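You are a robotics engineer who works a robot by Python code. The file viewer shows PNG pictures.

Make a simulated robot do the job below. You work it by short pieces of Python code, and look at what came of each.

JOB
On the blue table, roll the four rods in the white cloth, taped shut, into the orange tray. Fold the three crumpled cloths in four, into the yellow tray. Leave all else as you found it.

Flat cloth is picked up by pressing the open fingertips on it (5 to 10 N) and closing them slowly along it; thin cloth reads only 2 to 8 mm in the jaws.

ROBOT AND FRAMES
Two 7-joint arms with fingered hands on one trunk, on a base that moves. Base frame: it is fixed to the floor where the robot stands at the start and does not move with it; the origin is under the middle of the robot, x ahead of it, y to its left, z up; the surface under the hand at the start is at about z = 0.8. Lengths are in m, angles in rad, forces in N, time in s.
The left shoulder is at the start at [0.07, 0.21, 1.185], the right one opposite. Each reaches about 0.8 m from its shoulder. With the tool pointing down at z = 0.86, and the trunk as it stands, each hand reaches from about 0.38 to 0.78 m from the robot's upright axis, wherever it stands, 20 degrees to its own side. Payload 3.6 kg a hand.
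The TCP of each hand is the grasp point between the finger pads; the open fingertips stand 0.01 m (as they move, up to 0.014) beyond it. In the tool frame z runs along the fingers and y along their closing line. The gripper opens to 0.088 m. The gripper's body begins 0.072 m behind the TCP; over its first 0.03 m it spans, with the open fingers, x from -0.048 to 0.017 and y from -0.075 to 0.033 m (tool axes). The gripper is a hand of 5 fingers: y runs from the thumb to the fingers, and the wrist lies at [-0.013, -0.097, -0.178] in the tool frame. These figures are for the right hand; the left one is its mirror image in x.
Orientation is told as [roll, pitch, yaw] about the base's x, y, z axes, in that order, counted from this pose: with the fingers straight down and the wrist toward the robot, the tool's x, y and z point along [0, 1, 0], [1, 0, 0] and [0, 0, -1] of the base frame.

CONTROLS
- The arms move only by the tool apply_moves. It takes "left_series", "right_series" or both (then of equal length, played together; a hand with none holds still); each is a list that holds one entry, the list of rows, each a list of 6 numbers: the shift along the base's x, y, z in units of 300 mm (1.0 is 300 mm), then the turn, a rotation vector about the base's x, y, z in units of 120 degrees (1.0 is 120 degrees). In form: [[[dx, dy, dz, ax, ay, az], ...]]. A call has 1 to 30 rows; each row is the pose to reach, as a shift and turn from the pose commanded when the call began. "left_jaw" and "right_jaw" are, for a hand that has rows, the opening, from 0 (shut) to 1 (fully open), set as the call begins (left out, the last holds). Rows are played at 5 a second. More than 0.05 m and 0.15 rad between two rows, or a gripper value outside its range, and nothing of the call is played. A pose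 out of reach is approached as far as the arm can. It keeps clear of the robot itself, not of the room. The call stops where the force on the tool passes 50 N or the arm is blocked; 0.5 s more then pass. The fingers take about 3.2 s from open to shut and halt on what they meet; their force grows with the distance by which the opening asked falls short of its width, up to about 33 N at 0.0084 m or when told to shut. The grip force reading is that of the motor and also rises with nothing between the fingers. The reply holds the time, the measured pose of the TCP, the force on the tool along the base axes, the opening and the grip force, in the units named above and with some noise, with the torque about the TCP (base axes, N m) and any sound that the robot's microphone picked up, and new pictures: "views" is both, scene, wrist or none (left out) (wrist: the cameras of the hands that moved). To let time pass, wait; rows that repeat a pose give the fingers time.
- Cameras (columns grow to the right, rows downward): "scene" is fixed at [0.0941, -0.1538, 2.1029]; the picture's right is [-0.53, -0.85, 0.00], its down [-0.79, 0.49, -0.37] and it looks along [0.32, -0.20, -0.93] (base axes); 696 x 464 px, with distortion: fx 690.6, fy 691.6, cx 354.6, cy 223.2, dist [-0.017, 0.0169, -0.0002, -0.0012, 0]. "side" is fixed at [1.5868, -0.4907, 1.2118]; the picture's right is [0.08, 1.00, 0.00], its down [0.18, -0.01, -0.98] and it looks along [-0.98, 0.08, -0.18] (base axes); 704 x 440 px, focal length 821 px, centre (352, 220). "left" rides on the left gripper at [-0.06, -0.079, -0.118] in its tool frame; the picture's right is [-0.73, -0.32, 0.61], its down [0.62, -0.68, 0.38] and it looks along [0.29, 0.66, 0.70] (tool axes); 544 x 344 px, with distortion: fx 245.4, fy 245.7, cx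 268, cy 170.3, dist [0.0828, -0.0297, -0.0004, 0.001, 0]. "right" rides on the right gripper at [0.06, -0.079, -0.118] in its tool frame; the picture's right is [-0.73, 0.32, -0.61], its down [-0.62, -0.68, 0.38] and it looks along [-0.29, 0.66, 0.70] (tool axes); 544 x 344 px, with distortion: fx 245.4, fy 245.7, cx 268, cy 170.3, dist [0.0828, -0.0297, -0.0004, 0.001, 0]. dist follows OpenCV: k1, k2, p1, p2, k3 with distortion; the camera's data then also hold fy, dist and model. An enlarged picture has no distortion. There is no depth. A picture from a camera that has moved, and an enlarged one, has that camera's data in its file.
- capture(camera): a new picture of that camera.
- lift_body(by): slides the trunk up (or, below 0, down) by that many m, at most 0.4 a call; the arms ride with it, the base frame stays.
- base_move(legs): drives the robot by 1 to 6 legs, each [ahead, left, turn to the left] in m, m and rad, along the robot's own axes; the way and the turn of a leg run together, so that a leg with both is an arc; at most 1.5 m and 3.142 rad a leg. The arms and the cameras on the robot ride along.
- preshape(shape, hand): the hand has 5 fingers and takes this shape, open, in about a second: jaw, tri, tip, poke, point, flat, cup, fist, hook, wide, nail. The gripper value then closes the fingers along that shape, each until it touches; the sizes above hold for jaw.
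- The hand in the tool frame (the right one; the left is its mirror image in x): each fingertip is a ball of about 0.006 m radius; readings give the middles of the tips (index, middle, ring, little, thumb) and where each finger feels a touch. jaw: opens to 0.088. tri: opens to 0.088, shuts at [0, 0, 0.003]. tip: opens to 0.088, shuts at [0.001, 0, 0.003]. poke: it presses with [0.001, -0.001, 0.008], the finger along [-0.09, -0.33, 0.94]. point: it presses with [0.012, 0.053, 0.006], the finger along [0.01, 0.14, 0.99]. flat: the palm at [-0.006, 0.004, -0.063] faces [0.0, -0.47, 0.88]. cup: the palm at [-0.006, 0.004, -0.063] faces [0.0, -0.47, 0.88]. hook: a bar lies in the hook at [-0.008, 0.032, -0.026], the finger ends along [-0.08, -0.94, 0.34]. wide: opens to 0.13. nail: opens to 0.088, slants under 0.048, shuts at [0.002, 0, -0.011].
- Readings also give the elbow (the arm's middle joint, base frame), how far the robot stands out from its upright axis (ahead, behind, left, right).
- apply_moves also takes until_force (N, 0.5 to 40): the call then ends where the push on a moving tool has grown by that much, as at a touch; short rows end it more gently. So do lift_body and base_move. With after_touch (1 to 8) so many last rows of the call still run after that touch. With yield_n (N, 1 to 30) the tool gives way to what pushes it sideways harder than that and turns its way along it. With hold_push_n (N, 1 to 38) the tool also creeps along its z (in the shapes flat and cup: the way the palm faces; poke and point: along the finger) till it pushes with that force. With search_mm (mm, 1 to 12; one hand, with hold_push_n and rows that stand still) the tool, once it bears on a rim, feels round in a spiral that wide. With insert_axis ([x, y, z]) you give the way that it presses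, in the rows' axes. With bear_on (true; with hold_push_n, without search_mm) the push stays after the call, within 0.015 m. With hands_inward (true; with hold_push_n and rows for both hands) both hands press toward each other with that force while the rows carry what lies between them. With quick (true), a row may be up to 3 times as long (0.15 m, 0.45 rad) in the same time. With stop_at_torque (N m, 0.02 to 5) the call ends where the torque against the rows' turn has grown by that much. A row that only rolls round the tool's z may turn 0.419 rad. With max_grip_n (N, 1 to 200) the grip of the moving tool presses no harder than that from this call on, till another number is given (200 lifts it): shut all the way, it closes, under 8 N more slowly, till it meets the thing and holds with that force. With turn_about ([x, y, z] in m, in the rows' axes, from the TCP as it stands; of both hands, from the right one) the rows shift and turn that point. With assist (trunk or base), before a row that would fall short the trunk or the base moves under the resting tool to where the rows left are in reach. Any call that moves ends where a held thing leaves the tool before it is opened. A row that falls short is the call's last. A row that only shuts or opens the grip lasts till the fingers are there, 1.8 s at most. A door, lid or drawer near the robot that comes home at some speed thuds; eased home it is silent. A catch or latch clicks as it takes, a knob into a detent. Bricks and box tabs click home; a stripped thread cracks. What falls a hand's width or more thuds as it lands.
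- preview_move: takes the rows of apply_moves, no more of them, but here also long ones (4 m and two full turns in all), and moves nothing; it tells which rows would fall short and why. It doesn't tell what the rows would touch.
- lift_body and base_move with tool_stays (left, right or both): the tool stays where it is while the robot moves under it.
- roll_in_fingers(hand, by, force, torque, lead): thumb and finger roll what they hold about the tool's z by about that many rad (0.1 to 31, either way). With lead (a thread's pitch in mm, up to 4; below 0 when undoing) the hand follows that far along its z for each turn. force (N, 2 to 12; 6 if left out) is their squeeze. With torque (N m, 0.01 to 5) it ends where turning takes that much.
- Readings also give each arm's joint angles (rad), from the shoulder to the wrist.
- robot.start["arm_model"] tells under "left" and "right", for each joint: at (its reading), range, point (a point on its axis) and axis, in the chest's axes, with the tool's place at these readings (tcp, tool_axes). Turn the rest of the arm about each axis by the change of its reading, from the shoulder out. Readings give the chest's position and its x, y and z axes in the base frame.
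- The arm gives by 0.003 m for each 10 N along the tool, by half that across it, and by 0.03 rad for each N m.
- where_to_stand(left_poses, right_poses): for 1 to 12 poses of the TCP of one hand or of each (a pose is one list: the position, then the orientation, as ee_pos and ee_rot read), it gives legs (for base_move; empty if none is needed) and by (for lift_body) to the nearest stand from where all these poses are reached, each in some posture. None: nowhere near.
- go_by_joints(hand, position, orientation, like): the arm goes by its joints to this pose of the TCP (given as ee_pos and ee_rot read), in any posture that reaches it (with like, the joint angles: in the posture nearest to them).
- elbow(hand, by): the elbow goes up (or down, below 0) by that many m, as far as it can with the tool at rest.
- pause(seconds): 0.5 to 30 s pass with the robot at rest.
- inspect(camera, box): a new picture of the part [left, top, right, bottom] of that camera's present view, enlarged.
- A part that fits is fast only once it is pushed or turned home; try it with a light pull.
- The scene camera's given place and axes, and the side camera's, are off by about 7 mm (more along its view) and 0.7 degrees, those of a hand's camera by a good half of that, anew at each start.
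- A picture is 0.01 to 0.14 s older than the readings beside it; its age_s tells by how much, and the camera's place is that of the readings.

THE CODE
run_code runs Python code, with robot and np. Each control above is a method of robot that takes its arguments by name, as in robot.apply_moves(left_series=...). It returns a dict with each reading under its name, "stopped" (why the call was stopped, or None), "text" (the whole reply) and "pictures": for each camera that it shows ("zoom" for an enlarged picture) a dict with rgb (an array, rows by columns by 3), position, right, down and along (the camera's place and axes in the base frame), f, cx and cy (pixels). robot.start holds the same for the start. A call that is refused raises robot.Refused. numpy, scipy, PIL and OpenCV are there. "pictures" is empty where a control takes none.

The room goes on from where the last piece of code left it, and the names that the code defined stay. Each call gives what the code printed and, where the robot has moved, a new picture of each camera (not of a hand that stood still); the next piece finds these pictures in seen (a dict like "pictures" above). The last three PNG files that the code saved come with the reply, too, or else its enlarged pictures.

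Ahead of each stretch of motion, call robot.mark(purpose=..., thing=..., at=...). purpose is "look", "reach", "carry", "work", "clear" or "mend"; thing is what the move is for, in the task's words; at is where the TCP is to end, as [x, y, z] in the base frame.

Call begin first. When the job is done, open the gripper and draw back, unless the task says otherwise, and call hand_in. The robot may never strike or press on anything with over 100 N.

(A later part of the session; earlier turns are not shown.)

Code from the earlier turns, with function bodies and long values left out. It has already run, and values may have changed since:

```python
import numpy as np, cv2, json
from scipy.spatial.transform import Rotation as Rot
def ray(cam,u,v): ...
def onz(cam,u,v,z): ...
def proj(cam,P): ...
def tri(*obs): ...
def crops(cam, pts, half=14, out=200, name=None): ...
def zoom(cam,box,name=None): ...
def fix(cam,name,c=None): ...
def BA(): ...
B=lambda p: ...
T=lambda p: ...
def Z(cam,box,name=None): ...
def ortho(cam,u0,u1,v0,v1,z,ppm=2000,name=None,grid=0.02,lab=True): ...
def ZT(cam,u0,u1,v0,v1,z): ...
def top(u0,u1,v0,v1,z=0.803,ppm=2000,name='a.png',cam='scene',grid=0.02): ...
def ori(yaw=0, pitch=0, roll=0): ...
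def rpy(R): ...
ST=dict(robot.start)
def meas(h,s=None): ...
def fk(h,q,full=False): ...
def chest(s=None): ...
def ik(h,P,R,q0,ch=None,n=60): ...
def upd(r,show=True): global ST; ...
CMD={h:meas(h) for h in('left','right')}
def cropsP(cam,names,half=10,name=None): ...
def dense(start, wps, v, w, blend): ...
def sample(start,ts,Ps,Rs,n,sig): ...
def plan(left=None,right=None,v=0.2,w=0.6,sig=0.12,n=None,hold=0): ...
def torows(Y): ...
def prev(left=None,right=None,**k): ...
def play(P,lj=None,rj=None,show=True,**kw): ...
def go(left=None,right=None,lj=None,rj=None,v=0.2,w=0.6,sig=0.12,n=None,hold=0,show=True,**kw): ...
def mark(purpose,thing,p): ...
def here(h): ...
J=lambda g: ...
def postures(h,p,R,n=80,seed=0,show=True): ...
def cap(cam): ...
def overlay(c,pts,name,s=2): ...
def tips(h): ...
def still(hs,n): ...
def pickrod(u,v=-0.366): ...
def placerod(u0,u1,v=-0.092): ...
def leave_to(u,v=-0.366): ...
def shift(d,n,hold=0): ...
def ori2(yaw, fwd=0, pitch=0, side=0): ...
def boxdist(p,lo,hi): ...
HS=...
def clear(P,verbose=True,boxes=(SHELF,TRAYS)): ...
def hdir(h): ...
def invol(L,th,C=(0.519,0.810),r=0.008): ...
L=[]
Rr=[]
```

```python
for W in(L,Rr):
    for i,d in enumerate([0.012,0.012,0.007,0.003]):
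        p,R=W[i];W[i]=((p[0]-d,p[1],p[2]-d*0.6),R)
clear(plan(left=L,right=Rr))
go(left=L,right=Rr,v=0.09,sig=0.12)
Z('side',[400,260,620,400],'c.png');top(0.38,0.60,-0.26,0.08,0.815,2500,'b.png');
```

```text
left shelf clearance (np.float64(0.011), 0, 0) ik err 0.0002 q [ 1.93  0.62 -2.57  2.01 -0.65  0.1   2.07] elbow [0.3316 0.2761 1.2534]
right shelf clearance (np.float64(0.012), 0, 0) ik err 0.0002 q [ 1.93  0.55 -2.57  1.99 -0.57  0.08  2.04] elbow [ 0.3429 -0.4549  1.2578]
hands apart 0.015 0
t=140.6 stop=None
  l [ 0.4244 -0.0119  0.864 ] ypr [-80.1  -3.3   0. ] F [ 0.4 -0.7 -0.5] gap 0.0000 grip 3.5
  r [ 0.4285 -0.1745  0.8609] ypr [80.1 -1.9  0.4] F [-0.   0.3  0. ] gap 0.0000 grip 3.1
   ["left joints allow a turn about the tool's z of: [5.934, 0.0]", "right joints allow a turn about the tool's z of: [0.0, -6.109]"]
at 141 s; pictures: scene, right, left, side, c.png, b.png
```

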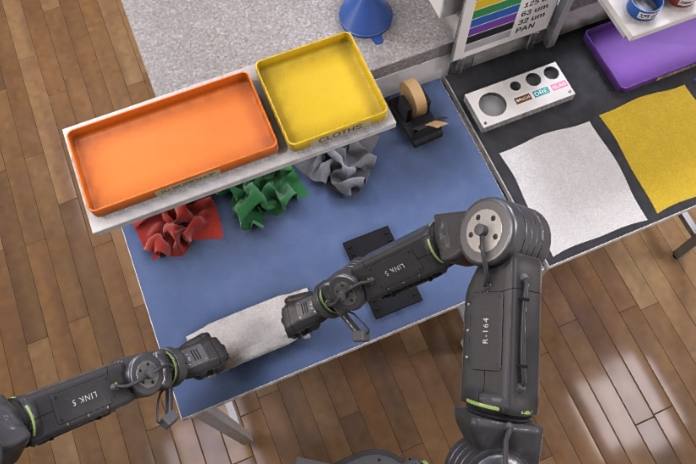

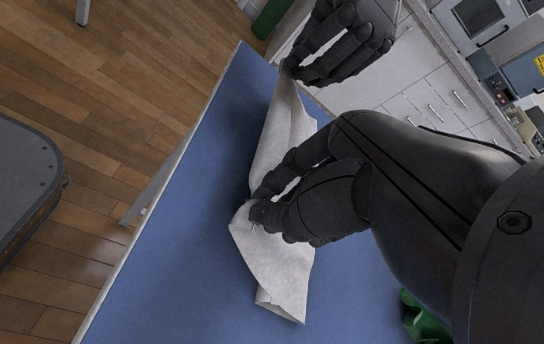

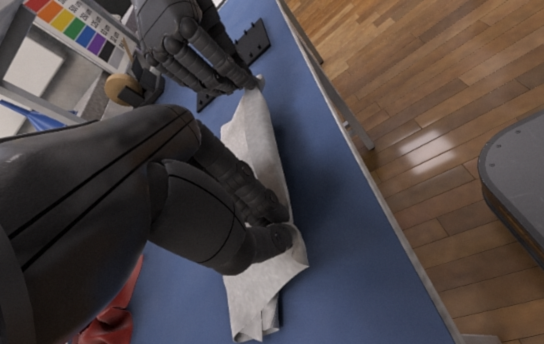

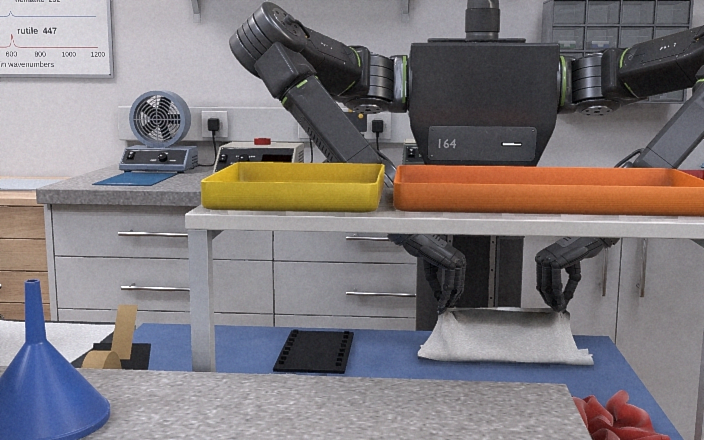

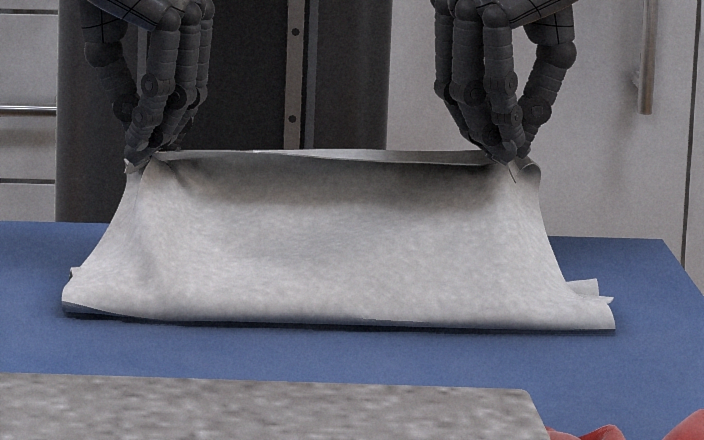

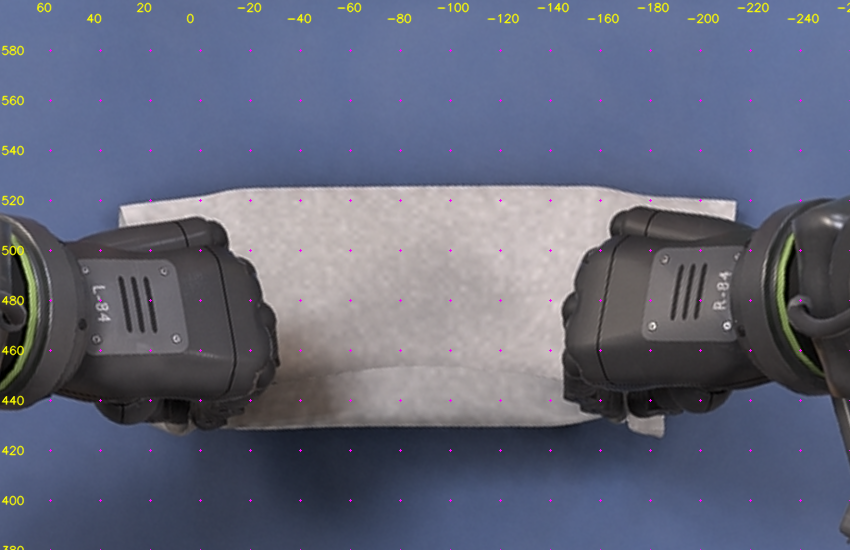

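```python
print(ST['left_joint angles'],ST['right_joint angles'])
for yaw,f in[(80,45),(80,65),(80,85),(65,65),(65,85)]:
    print(yaw,f)
    L=[((0.422,-0.0105,0.862),ori2(-yaw,f,-3))];Rr=[((0.427,-0.175,0.860),ori2(yaw,f,-2))]
    P=plan(left=L,right=Rr)
    r=robot.preview_move(**{h+'_series':torows(Y) for h,Y in P.items()});print([l for l in r['text'].split('\n') if 'fingertips' not in l]);clear(P)
Z('right',[200,40,350,340],'a.png');Z('left',[190,60,350,344],'b.png');
```

```text
[1.922, 0.623, -2.567, 2.014, -0.576, 0.094, 1.99] [1.918, 0.539, -2.56, 1.986, -0.642, 0.079, 2.124]
80 45
['every row is in reach']
left shelf clearance (np.float64(0.194), 0, 0) ik err 0.0002 q [ 0.19  0.92 -0.86  2.29 -2.86  0.58  2.73] elbow [0.1365 0.3414 0.989 ]
right shelf clearance (np.float64(0.188), 0, 0) ik err 0.0059 q [ 0.18  0.83 -0.84  2.28 -2.86  0.65  2.68] elbow [ 0.1386 -0.5226  0.9716]
hands apart 0.036 8
80 65
['every row is in reach']
left shelf clearance (np.float64(0.194), 0, 0) ik err 0.0002 q [-0.25  0.65 -0.51  2.23 -2.86  0.3   2.11] elbow [0.0404 0.2859 0.9347]
right shelf clearance (np.float64(0.188), 0, 0) ik err 0.006 q [-0.25  0.57 -0.51  2.21 -2.86  0.35  2.05] elbow [ 0.0394 -0.4628  0.922 ]
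hands apart 0.036 11
80 85
['every row is in reach']
left shelf clearance (np.float64(0.194), 0, 0) ik err 0.0002 q [-0.32  0.59 -0.52  2.06 -2.86 -0.14  1.79] elbow [0.021  0.2699 0.9279]
right shelf clearance (np.float64(0.188), 0, 0) ik err 0.1954 q [ 1.    1.1  -1.45  2.27 -2.86  0.4   3.  ] elbow [ 0.2207 -0.5696  1.0998]
hands apart 0.036 14
65 65
['every row is in reach']
left shelf clearance (np.float64(0.195), 0, 0) ik err 0.0012 q [-0.35  0.53 -0.43  2.17 -2.86  0.11  2.18] elbow [0.0099 0.255  0.9219]
right shelf clearance (np.float64(0.189), 0, 0) ik err 0.0002 q [ 1.17  0.77 -2.3   2.16 -1.07 -1.19  1.16] elbow [ 0.2893 -0.5074  1.0775]
hands apart 0.037 0
65 85
['every row is in reach']
left shelf clearance (np.float64(0.195), 0, 0) ik err 0.0027 q [-0.32  0.53 -0.52  1.96 -2.86 -0.37  1.95] elbow [0.0165 0.2541 0.9198]
right shelf clearance (np.float64(0.188), 0, 0) ik err 0.0002 q [ 1.01  0.7  -2.27  1.95 -1.41 -1.38  1.13] elbow [ 0.281  -0.4898  1.0384]
hands apart 0.037 0
at 141 s; pictures: scene, side, a.png, b.png
```

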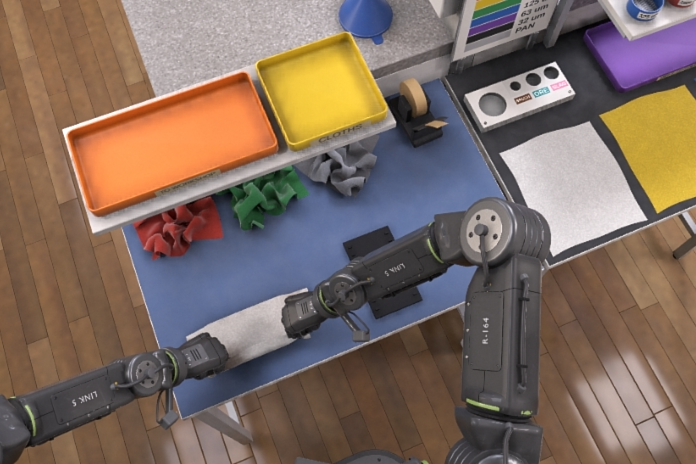

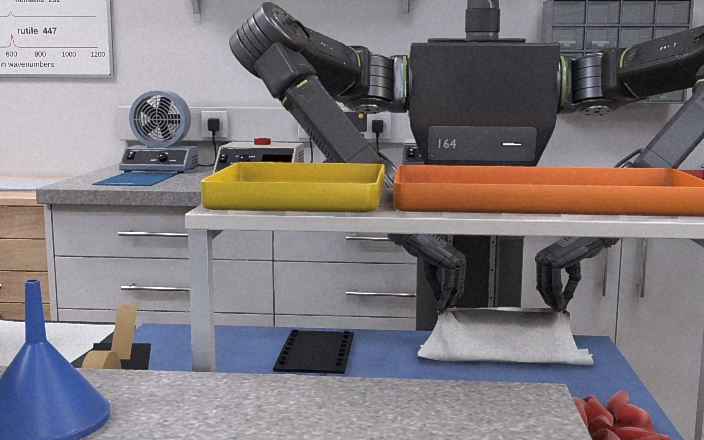

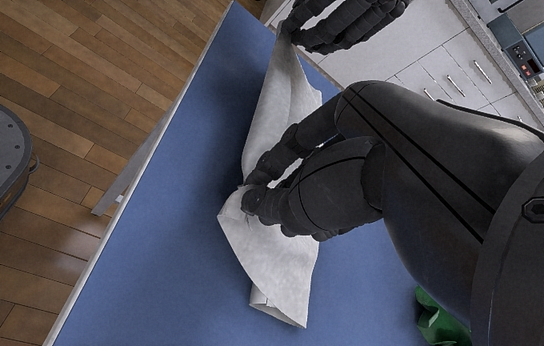

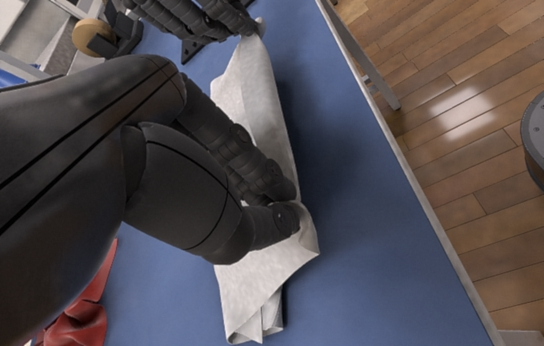

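```python
L=[((0.4185,-0.008,0.861),ori2(-72,78,-3))];Rr=[((0.4235,-0.177,0.859),ori2(72,78,-2))]
P=plan(left=L,right=Rr,w=0.5)
r=robot.preview_move(**{h+'_series':torows(Y) for h,Y in P.items()});print(r['text'])
play(P)
print(ST['left_joint angles'],ST['right_joint angles'])
Z('side',[400,260,620,400],'c.png');top(0.38,0.60,-0.26,0.08,0.84,2500,'b.png');
```

```text
every row is in reach
left fingertips at the last pose, as now bent (base frame): [[0.413, -0.074, 0.851], [0.418, -0.071, 0.864], [0.418, -0.07, 0.879], [0.411, -0.065, 0.893], [0.417, -0.063, 0.854]]
right fingertips at the last pose, as now bent (base frame): [[0.393, -0.232, 0.853], [0.393, -0.249, 0.863], [0.392, -0.253, 0.876], [0.384, -0.254, 0.891], [0.389, -0.244, 0.851]]
t=148.9 stop=None
  l [ 0.419  -0.0092  0.8578] ypr [-89.8 -18.1  78.7] F [ 3.   0.4 -5.6] gap 0.0007 grip 3.0
  r [ 0.4219 -0.1767  0.8555] ypr [ 88.3 -17.9 -77.8] F [-2.1  2.   0.4] gap 0.0000 grip 3.6
   ["left joints allow a turn about the tool's z of: [1.047, -2.618]", "right joints allow a turn about the tool's z of: [2.443, -0.873]"]
[-0.328, 0.599, -0.513, 2.066, -2.745, -0.147, 1.857] [-0.333, 0.503, -0.504, 2.061, -2.88, -0.082, 1.927]
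at 149 s; pictures: scene, right, left, side, c.png, b.png
```

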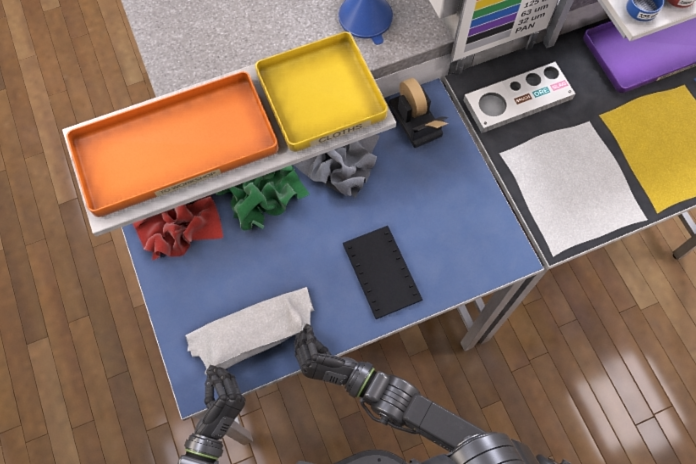

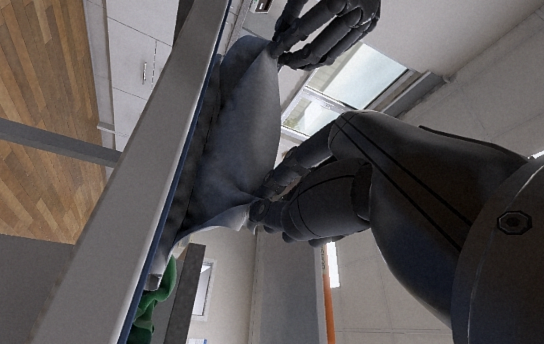

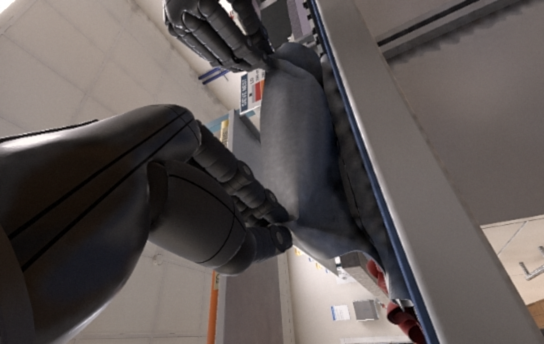

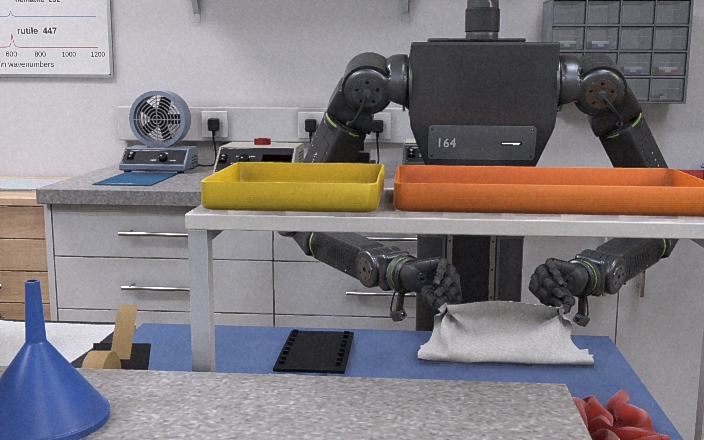

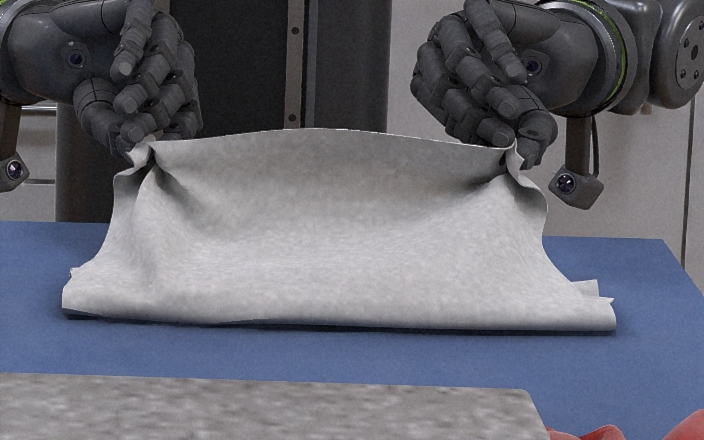

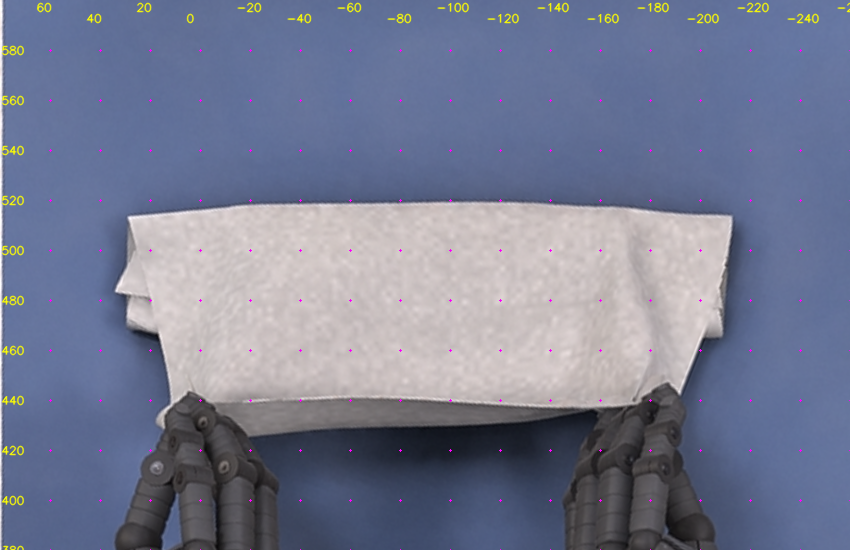

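```python
go(left=[((0.408,-0.008,0.853),ori2(-72,84,-3))],right=[((0.413,-0.177,0.851),ori2(72,84,-2))],v=0.03,sig=0.08)
top(0.38,0.60,-0.26,0.08,0.84,2500,'a.png')
mark('clear','white cloth',(0.36,-0.185,0.865))
go(left=[((0.404,-0.006,0.853),None,0.008),((0.36,0.0,0.868),None,0.08)],right=[((0.409,-0.179,0.851),None,0.008),((0.365,-0.185,0.866),None,0.08)],lj=J(0.03),rj=J(0.03),sig=0.08)
Z('side',[400,280,620,400],'c.png');top(0.36,0.58,-0.26,0.08,0.812,2500,'b.png');
```

```text
t=150.2 stop=None
  l [ 0.4085 -0.0092  0.85  ] ypr [-91.8 -18.4  85.1] F [ 3.5  0.9 -5.6] gap 0.0007 grip 3.1
  r [ 0.4111 -0.177   0.8474] ypr [ 90.3 -17.8 -84.1] F [-1.7  2.3  0.4] gap 0.0000 grip 3.6
   ["left joints allow a turn about the tool's z of: [1.047, -2.618]", "right joints allow a turn about the tool's z of: [2.618, -1.047]"]
t=153.4 stop=None
  l [ 0.3602 -0.0008  0.8655] ypr [-91.8 -18.4  85.1] F [ 3.4  1.6 -5.5] gap 0.0275 grip 0.0
  r [ 0.3631 -0.185   0.8621] ypr [ 90.3 -17.8 -84.1] F [-1.4  1.5  0.3] gap 0.0303 grip 0.1
   ["left joints allow a turn about the tool's z of: [1.047, -2.618]", "right joints allow a turn about the tool's z of: [2.618, -1.047]"]
at 153 s; pictures: scene, right, left, side, a.png, c.png, b.png
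```

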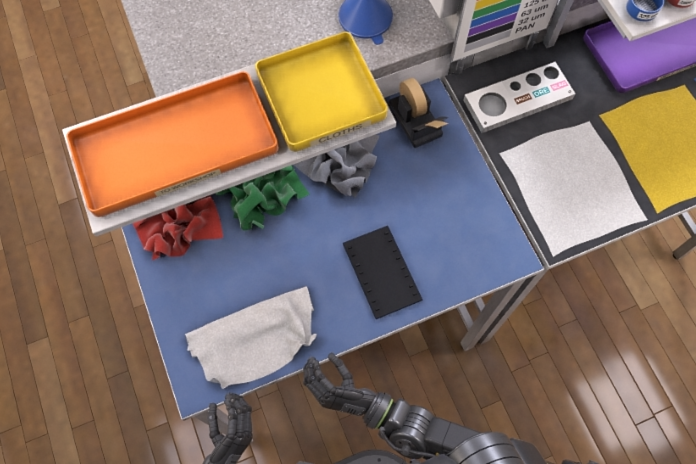

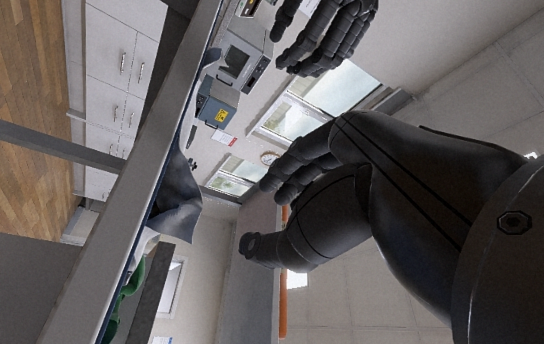

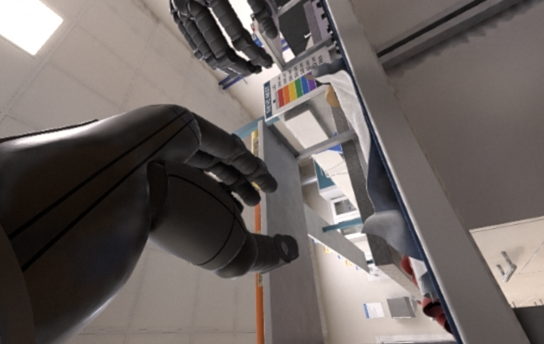

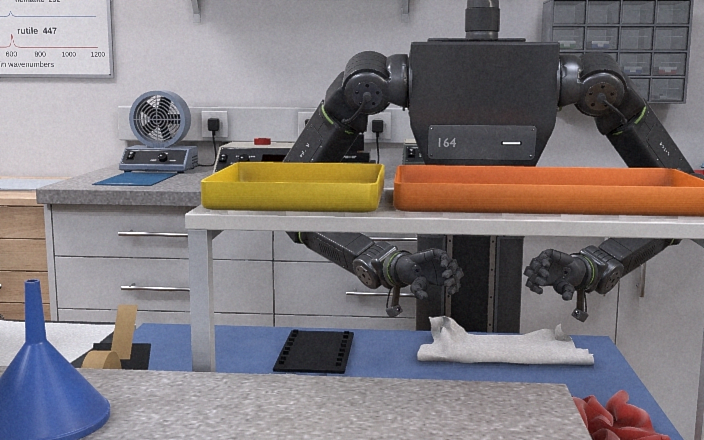

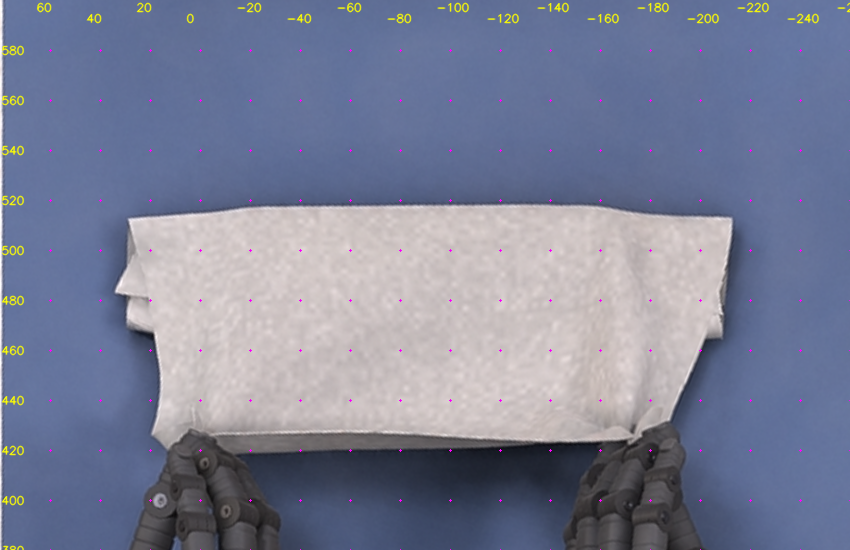

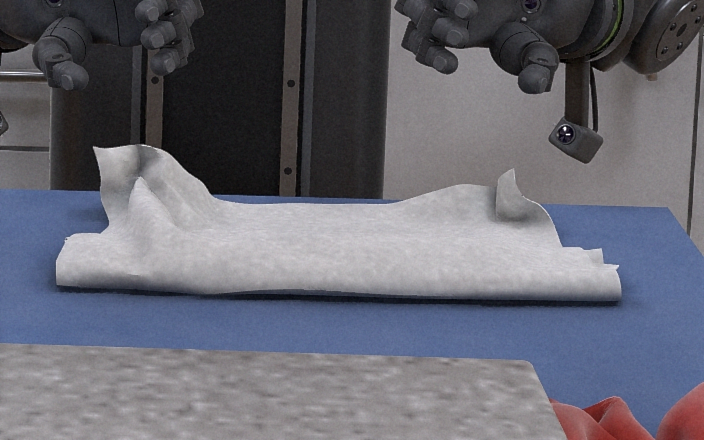

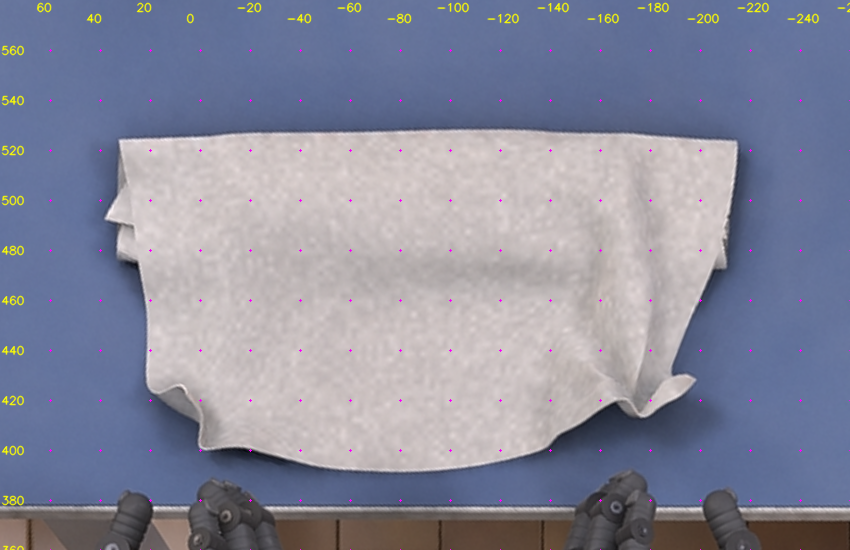

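```python
def jpath(h,q1,n=9):
    q0=np.array(ST[h+'_joint angles']);c,C=chest();sg=np.array([1 if h=='right' else -1,1,1])
    for t in np.linspace(0,1,n):
        p,O,pts,_=fk(h,q0+(np.array(q1)-q0)*t,True);p=C@p+c;O=C@O
        S=[(T(p+O@(np.array(cc)*sg)),r) for cc,r in HS]
        print('   ',T(p).round(3),'low',round(min(s[2]-r for s,r in S),3),'elbow',T(C@pts[3]+c).round(2))
print(ST['left_joint angles'],ST['right_joint angles'])
print('left');ol=postures('left',(0.42,-0.075,0.86),ori(-12,-26),n=60)
print('left end');postures('left',(0.60,-0.075,0.77),ori(-12,-26),n=60)
print('right');orr=postures('right',(0.55,-0.36,0.92),ori(55,0),n=60)
```

```text
[-0.438, 0.75, -0.628, 2.119, -2.452, -0.421, 1.464] [-0.449, 0.651, -0.613, 2.115, -2.47, -0.344, 1.417]
left
   [-0.48 -0.4  -0.32  2.24 -0.23 -0.76 -0.32] [-0.03 -0.02  0.93] 0.0
   [-0.44 -0.32 -0.36  2.24  2.86  0.79  2.96] [-0.02  0.    0.92] 0.0
   [-0.43 -0.29 -0.37  2.24 -0.29 -0.79 -0.15] [-0.02  0.01  0.91] 0.11
   [-0.43 -0.29 -0.37  2.24  2.85  0.79  2.99] [-0.02  0.01  0.91] 0.01
   [-0.43 -0.28 -0.38  2.24 -0.3  -0.8  -0.12] [-0.02  0.02  0.91] 0.13
   [-0.32 -0.05 -0.5   2.24  2.73  0.89 -2.94] [0.   0.08 0.89] 0.06
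   [-0.12  0.24 -0.71  2.24 -0.48 -1.05  0.6 ] [0.06 0.16 0.88] 0.27
   [-0.11  0.25 -0.72  2.24  2.66  1.06 -2.53] [0.06 0.17 0.88] 0.2
   [ 0.1   0.44 -0.94  2.24  2.66  1.19 -2.24] [0.12 0.22 0.9 ] 0.2
   [ 0.27  0.53 -1.11  2.24 -0.46 -1.27  1.07] [0.16 0.24 0.92] 0.14
   [ 0.46  0.59 -1.31  2.24  2.72  1.35 -1.9 ] [0.2  0.26 0.95] 0.06
   [ 0.54  0.6  -1.38  2.24 -0.41 -1.38  1.3 ] [0.22 0.26 0.96] 0.04
left end
   [ 0.16 -0.38  0.01  1.41 -0.08 -0.51 -0.33] [ 0.15 -0.    0.91] 0.02
   [ 0.18 -0.21 -0.2   1.41 -0.19 -0.53  0.02] [0.16 0.04 0.9 ] 0.19
   [ 0.23 -0.04 -0.41  1.41  2.86  0.58 -2.76] [0.17 0.09 0.9 ] 0.0
   [ 0.41  0.21 -0.8   1.41  2.8   0.68 -2.24] [0.21 0.16 0.92] 0.06
   [ 0.41  0.22 -0.81  1.41 -0.34 -0.68  0.91] [0.22 0.16 0.92] 0.62
   [ 0.64  0.36 -1.2   1.41  2.82  0.77 -1.84] [0.26 0.19 0.96] 0.04
   [ 0.83  0.4  -1.49  1.41  2.85  0.83 -1.59] [0.29 0.2  0.99] 0.01
   [ 0.83  0.4  -1.5   1.41 -0.29 -0.83  1.56] [0.3  0.2  0.99] 0.58
   [ 1.19  0.33 -2.05  1.41 -0.18 -0.91  2.01] [0.35 0.19 1.06] 0.5
right
   [-1.15  2.24  0.64  1.6   2.49 -0.48 -0.96] [ 0.27 -0.54  1.25] 0.0
   [-1.15  2.24  0.64  1.6  -0.65  0.48  2.18] [ 0.27 -0.54  1.25] 0.0
   [-1.06  2.34  0.46  1.6  -0.33  0.43  1.95] [ 0.28 -0.52  1.27] 0.09
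   [-1.06  2.35  0.45  1.6   2.84 -0.42 -1.22] [ 0.28 -0.52  1.28] 0.02
   [-1.04  2.38  0.4   1.6  -0.18  0.41  1.83] [ 0.29 -0.51  1.28] 0.11
   [-0.98  2.52  0.21  1.6  -2.83 -0.42 -1.69] [ 0.3  -0.48  1.31] 0.03
   [ 0.6   0.73 -0.35  1.6   1.25 -1.41 -0.62] [ 0.23 -0.51  1.01] 0.0
   [ 0.6   0.73 -0.35  1.6  -1.89  1.41  2.52] [ 0.23 -0.51  1.01] 0.0
   [ 0.64  0.8  -0.45  1.6   1.32 -1.34 -0.6 ] [ 0.23 -0.52  1.03] 0.07
   [ 1.01  1.03 -1.08  1.6  -1.52  1.    2.58] [ 0.24 -0.56  1.11] 0.41
   [ 1.36  1.08 -1.56  1.6   1.81 -0.82 -0.59] [ 0.24 -0.57  1.15] 0.59
   [ 1.81 -0.34  2.2   1.6  -1.25 -1.41 -2.28] [ 0.37 -0.23  1.24] 0.0
   [ 1.81 -0.33  2.21  1.6   1.88  1.41  0.86] [ 0.37 -0.23  1.24] 0.01
   [ 1.81 -0.33  2.21  1.6  -1.26 -1.4  -2.28] [ 0.37 -0.23  1.24] 0.01
   [ 1.83 -0.32  2.24  1.6   1.86  1.38  0.85] [ 0.37 -0.24  1.25] 0.03
   [ 1.92  0.95 -2.38  1.6  -0.8   0.53  2.29] [ 0.27 -0.55  1.24] 0.19
   [ 1.98 -0.17  2.49  1.6   1.67  1.17  0.81] [ 0.37 -0.27  1.29] 0.08
at 153 s; pictures: none, as the robot has not moved
```

```python
def lowest(P):
    for h,Y in P.items():
        sg=np.array([1 if h=='right' else -1,1,1]);m=(9,)
        for i,y in enumerate(Y):
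            p=CMD[h][0]+y[:3];R=Rot.from_rotvec(y[3:]).as_matrix()@CMD[h][1]
            for j,(c,r) in enumerate(HS):
                s=T(p+R@(np.array(c)*sg));d=boxdist(s,[0.379,-1.4,0.77],[0.87,0.086,0.802])-r
                if d<m[0]:m=(round(d,3),i,j)
        print(h,'table clearance',m)
def pv(P):
    r=robot.preview_move(**{h+'_series':torows(Y if len(Y)<=30 else Y[np.linspace(0,len(Y)-1,30).astype(int)]) for h,Y in P.items()});print([l for l in r['text'].split('\n') if 'fingertips' not in l],len(next(iter(P.values()))));clear(P);lowest(P)
L=[((0.385,-0.02,0.885),ori(-40,-33,40)),((0.42,-0.075,0.87),ori(-8,-26))]
Rr=[((0.40,-0.26,0.90),ori(40,-30,-40)),((0.48,-0.36,0.92),ori(30,-15)),((0.56,-0.36,0.91),ori(50,-5))]
P=plan(left=L,right=Rr,v=0.12,w=0.6);pv(P)
```

```text
['every row is in reach'] 19
left shelf clearance (np.float64(0.225), 18, 5) ik err 0.0638 q [-0.55 -0.4  -0.15  2.25 -2.86  0.63  2.46] elbow [-0.0468 -0.0138  0.9333]
right shelf clearance (np.float64(0.082), 18, 3) ik err 0.0002 q [ 0.5   0.61 -0.16  1.6  -2.    1.41  2.5 ] elbow [ 0.2241 -0.4814  0.9792]
hands apart 0.065 0
left table clearance (np.float64(0.074), 0, 5)
right table clearance (np.float64(0.071), 0, 5)
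at 153 s; pictures: scene, side
```

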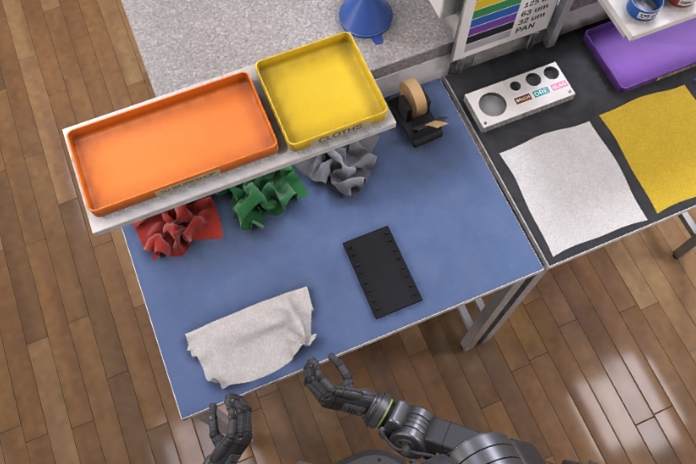

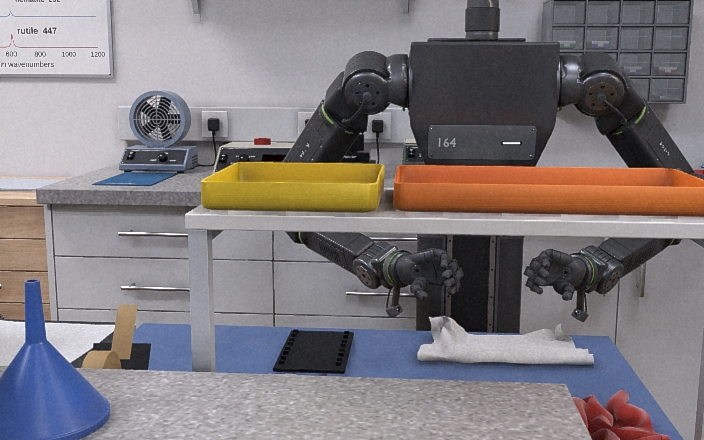

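```python
ql,e,_=ik('left',B((0.42,-0.075,0.87)),ori(-8,-26),[0.1,0.44,-0.94,2.24,-0.48,-1.19,0.9]);print(ql,e);jpath('left',ql)
qr,e,_=ik('right',B((0.56,-0.36,0.91)),ori(50,-5),[1.0,1.03,-1.08,1.6,1.62,-1.0,-0.56]);print(qr,e);jpath('right',qr)
```

```text
[ 0.0989  0.3831 -0.9388  2.2543 -0.5309 -1.2745  0.8991] 1.1702639061533512e-05
    [0.358 0.001 0.866] low 0.774 elbow [-0.    0.31  0.96]
    [0.382 0.003 0.895] low 0.794 elbow [0.01 0.3  0.95]
    [0.403 0.009 0.913] low 0.814 elbow [0.02 0.28 0.94]
    [0.422 0.015 0.921] low 0.835 elbow [0.04 0.27 0.93]
    [0.436 0.015 0.919] low 0.854 elbow [0.05 0.26 0.92]
    [0.444 0.007 0.909] low 0.871 elbow [0.07 0.24 0.91]
    [ 0.445 -0.012  0.895] low 0.887 elbow [0.09 0.23 0.9 ]
    [ 0.438 -0.04   0.881] low 0.897 elbow [0.1  0.22 0.9 ]
    [ 0.42  -0.075  0.87 ] low 0.882 elbow [0.12 0.2  0.9 ]
[ 0.9459  1.0487 -1.0602  1.5992  1.6189 -0.8697 -0.5263] 1.700910444722402e-05
    [ 0.361 -0.183  0.862] low 0.773 elbow [-0.01 -0.48  0.95]
    [ 0.416 -0.215  0.855] low 0.773 elbow [ 0.03 -0.49  0.95]
    [ 0.469 -0.253  0.841] low 0.776 elbow [ 0.07 -0.51  0.95]
    [ 0.513 -0.293  0.824] low 0.784 elbow [ 0.11 -0.52  0.96]
    [ 0.543 -0.331  0.809] low 0.801 elbow [ 0.15 -0.53  0.98]
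    [ 0.56  -0.36   0.804] low 0.808 elbow [ 0.18 -0.54  1.01]
    [ 0.564 -0.375  0.815] low 0.816 elbow [ 0.2  -0.55  1.03]
    [ 0.563 -0.374  0.849] low 0.848 elbow [ 0.22 -0.55  1.07]
    [ 0.56 -0.36  0.91] low 0.91 elbow [ 0.23 -0.56  1.1 ]
at 153 s; pictures: none, as the robot has not moved
```

```python
qr,e,_=ik('right',B((0.46,-0.33,0.92)),ori(15,-24),[0.2,0.8,-0.8,2.2,0.0,-1.2,0.6]);print(qr,e);jpath('right',qr)
```

```text
[-0.0263  1.1804 -0.4048  2.3556  0.1983 -0.7605  0.9623] 0.00013547487442549294
    [ 0.361 -0.183  0.862] low 0.773 elbow [-0.01 -0.48  0.95]
    [ 0.391 -0.215  0.879] low 0.791 elbow [ 0.01 -0.5   0.96]
    [ 0.418 -0.247  0.892] low 0.813 elbow [ 0.02 -0.52  0.97]
    [ 0.441 -0.275  0.902] low 0.836 elbow [ 0.04 -0.53  0.98]
    [ 0.459 -0.299  0.908] low 0.862 elbow [ 0.05 -0.54  0.99]
    [ 0.471 -0.317  0.912] low 0.889 elbow [ 0.07 -0.56  1.01]
    [ 0.476 -0.328  0.914] low 0.916 elbow [ 0.08 -0.57  1.02]
    [ 0.472 -0.332  0.916] low 0.932 elbow [ 0.09 -0.58  1.04]
    [ 0.46 -0.33  0.92] low 0.931 elbow [ 0.1  -0.59  1.06]
at 153 s; pictures: none, as the robot has not moved
```

```python
def gj(h,p,R,like):
    r=upd(robot.go_by_joints(hand=h,position=B(p).tolist(),orientation=rpy(R).tolist(),like=[float(x) for x in like]));CMD[h]=(B(p),R);print(r[h+'_joint angles']);return r
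mark('reach','tape',(0.46,-0.33,0.92))
gj('right',(0.46,-0.33,0.92),ori(15,-24),qr)
mark('reach','white cloth',(0.42,-0.075,0.87))
gj('left',(0.42,-0.075,0.87),ori(-8,-26),ql)
r=upd(robot.preshape(shape='flat',hand='left'));print(r['left_fingertips']);print([T(p) for p in tips('left')])
Z('side',[400,230,640,400],'c.png');
```

```text
t=156.4 stop=None
  l [ 0.3611 -0.0012  0.8651] ypr [-91.8 -18.4  85. ] F [ 2.9  1.4 -5.7] gap 0.0275 grip 0.2
  r [ 0.4606 -0.3302  0.92  ] ypr [ 14.9 -24.2   0.1] F [-0.5  0.6 -0.1] gap 0.0303 grip 0.2
[-0.023, 1.183, -0.412, 2.368, 0.183, -0.771, 0.977]
t=159.3 stop=None
  l [ 0.4201 -0.0751  0.87  ] ypr [ -8.1 -26.1   0.2] F [ 0.2 -0.7 -1. ] gap 0.0275 grip 0.1
  r [ 0.4608 -0.3307  0.9196] ypr [ 14.9 -24.2   0.1] F [-0.4  0.7 -0.3] gap 0.0303 grip 0.1
[0.058, 0.368, -0.906, 2.267, -0.543, -1.253, 0.864]
t=160.2 stop=None
  l [ 0.4201 -0.0751  0.8701] ypr [ -8.1 -26.1   0.2] F [-0.1 -0.7 -0.7] gap 0.0000 grip 0.2
  r [ 0.4609 -0.3307  0.9196] ypr [ 14.9 -24.2   0.1] F [-0.5  0.8 -0.2] gap 0.0303 grip 0.0
[[-0.0105, 0.0798, -0.0181], [0.0093, 0.0868, -0.0125], [0.0279, 0.0766, -0.0145], [0.0447, 0.0601, -0.0262], [-0.0384, 0.045, -0.0388]]
[array([ 0.4817, -0.0946,  0.9214]), array([ 0.4931, -0.0762,  0.9195]), array([ 0.4858, -0.0564,  0.9169]), array([ 0.4683, -0.037 ,  0.9202]), array([ 0.4379, -0.1166,  0.9246])]
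at 160 s; pictures: scene, right, left, side, c.png
```

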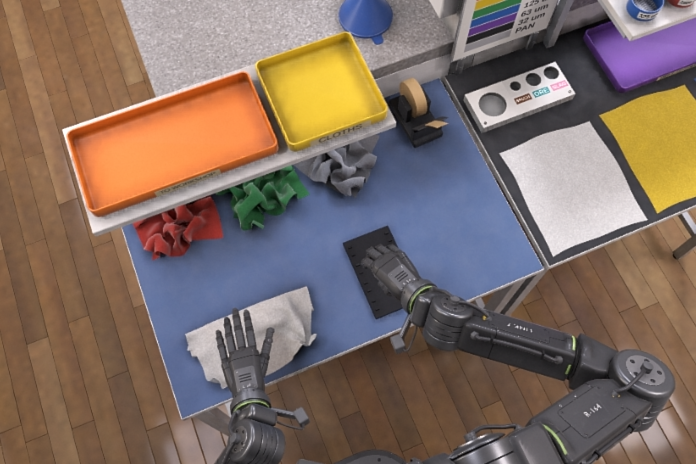

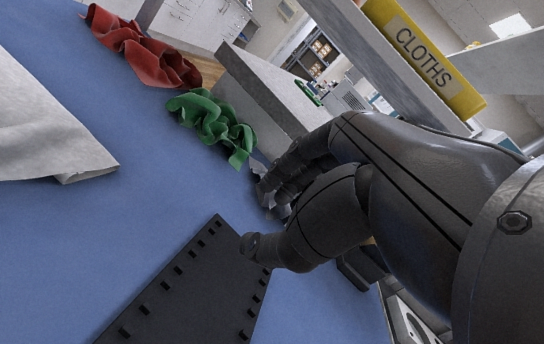

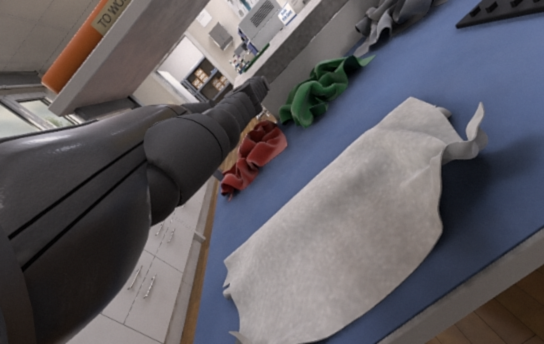

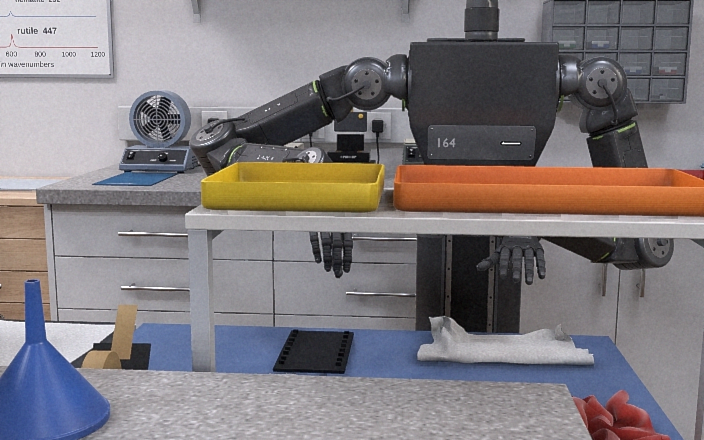

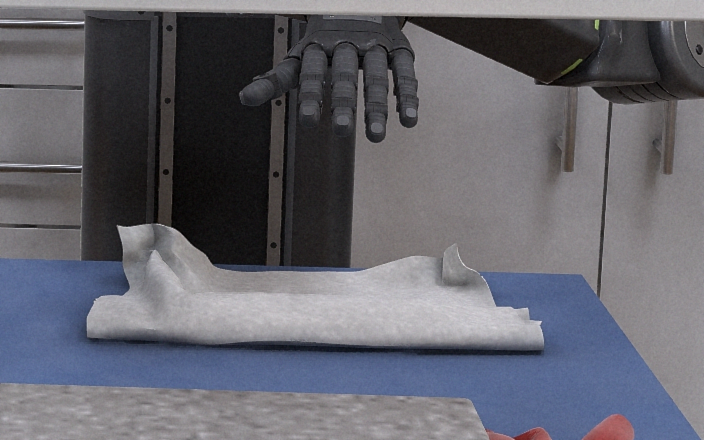

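```python
RF=ori(-8,-30,-3)
print([ (T(RF@np.array(t))).round(4) for t in ST['left_fingertips']], T(RF@np.array([-0.06,-0.079,-0.118])))
RF=ori(-8,-30,3)
print([ (T(RF@np.array(t))).round(4) for t in ST['left_fingertips']], T(RF@np.array([-0.06,-0.079,-0.118])))
L=[((0.432,-0.09,0.786),RF)]
Rr=[((0.575,-0.33,0.885),ori(55,-12))]
P=plan(left=L,right=Rr,v=0.08);pv(P)
P2=plan(left=[((0.432,-0.09,0.775),RF),((0.60,-0.09,0.775),RF)]);pv(P2)
```

```text
[array([ 0.0579, -0.0178,  0.056 ]), array([0.0699, 0.0002, 0.0538]), array([0.0632, 0.02  , 0.0496]), array([0.0461, 0.04  , 0.0507]), array([ 0.0134, -0.0386,  0.0578])] [-0.1351 -0.0353  0.0653]
[array([ 0.0582, -0.0197,  0.0551]), array([ 0.0692, -0.001 ,  0.0546]), array([0.0616, 0.0187, 0.0521]), array([0.0435, 0.0376, 0.0547]), array([ 0.0148, -0.0429,  0.0543])] [-0.1337 -0.0479  0.0598]
['every row is in reach'] 10
left shelf clearance (np.float64(0.226), 0, 5) ik err 0.0001 q [ 0.01  0.31 -0.96  1.93 -0.82 -1.02  1.11] elbow [0.0979 0.1803 0.8877]
right shelf clearance (np.float64(0.093), 9, 2) ik err 0.0001 q [ 0.83  0.94 -0.96  1.5   1.7  -0.81 -0.75] elbow [ 0.236  -0.545   1.0649]
hands apart 0.16 0
left table clearance (np.float64(-0.002), 9, 5)
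right table clearance (np.float64(0.088), 9, 5)
['every row is in reach'] 9
left shelf clearance (np.float64(0.199), 8, 3) ik err 0.0001 q [ 0.4   0.15 -0.86  1.39 -0.6  -0.77  1.1 ] elbow [0.2151 0.1344 0.9125]
left table clearance (np.float64(-0.013), 4, 5)
at 160 s; pictures: scene, side
```

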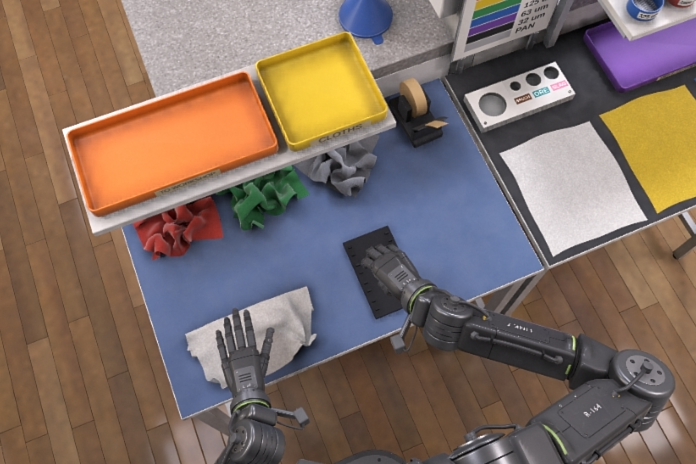

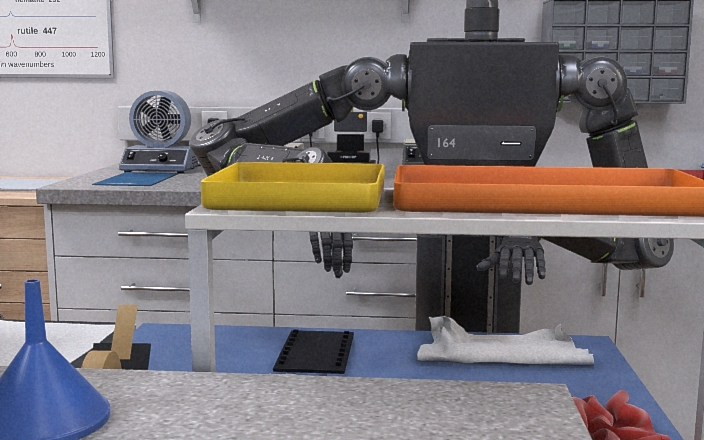

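```python
RF=ori(-8,-29,3)
mark('reach','white cloth',(0.432,-0.09,0.775))
go(left=[((0.432,-0.09,0.80),RF),((0.432,-0.09,0.780),RF,0.04)],right=Rr,v=0.08)
r=play(still(['left'],5),hold_push_n=7)
print([T(p) for p in tips('left')])
Z('side',[400,280,620,400],'c.png');Z('right',[0,0,300,260],'a.png');top(0.36,0.62,-0.26,0.08,0.815,2500,'b.png');
```

```text
t=162.8 stop=None
  l [ 0.4319 -0.0898  0.7806] ypr [ -7.9 -29.    2.9] F [ 0.6 -0.4 -1. ] gap 0.0000 grip 0.1
  r [ 0.5754 -0.3311  0.8845] ypr [ 55.2 -12.    0. ] F [-0.8  0.9  0.2] gap 0.0303 grip 0.1
   ["left joints allow a turn about the tool's z of: [4.712, -0.873]", "right joints allow a turn about the tool's z of: [1.571, -1.047]"]
t=164.3 stop=None
  l [ 0.4321 -0.0887  0.7656] ypr [ -7.9 -29.    2.9] F [ 0.7 -1.1 -1.2] gap 0.0000 grip 0.1
  r [ 0.5759 -0.3308  0.8842] ypr [ 55.1 -12.    0.1] F [-0.5  0.7  0.2] gap 0.0303 grip 0.0
   ["left joints allow a turn about the tool's z of: [4.712, -0.698]"]
[array([ 0.4915, -0.1078,  0.8229]), array([ 0.5025, -0.0907,  0.8235]), array([ 0.4964, -0.0715,  0.824 ]), array([ 0.477 , -0.0497,  0.8241]), array([ 0.4499, -0.1272,  0.8213])]
at 164 s; pictures: scene, right, left, side, c.png, a.png, b.png
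```

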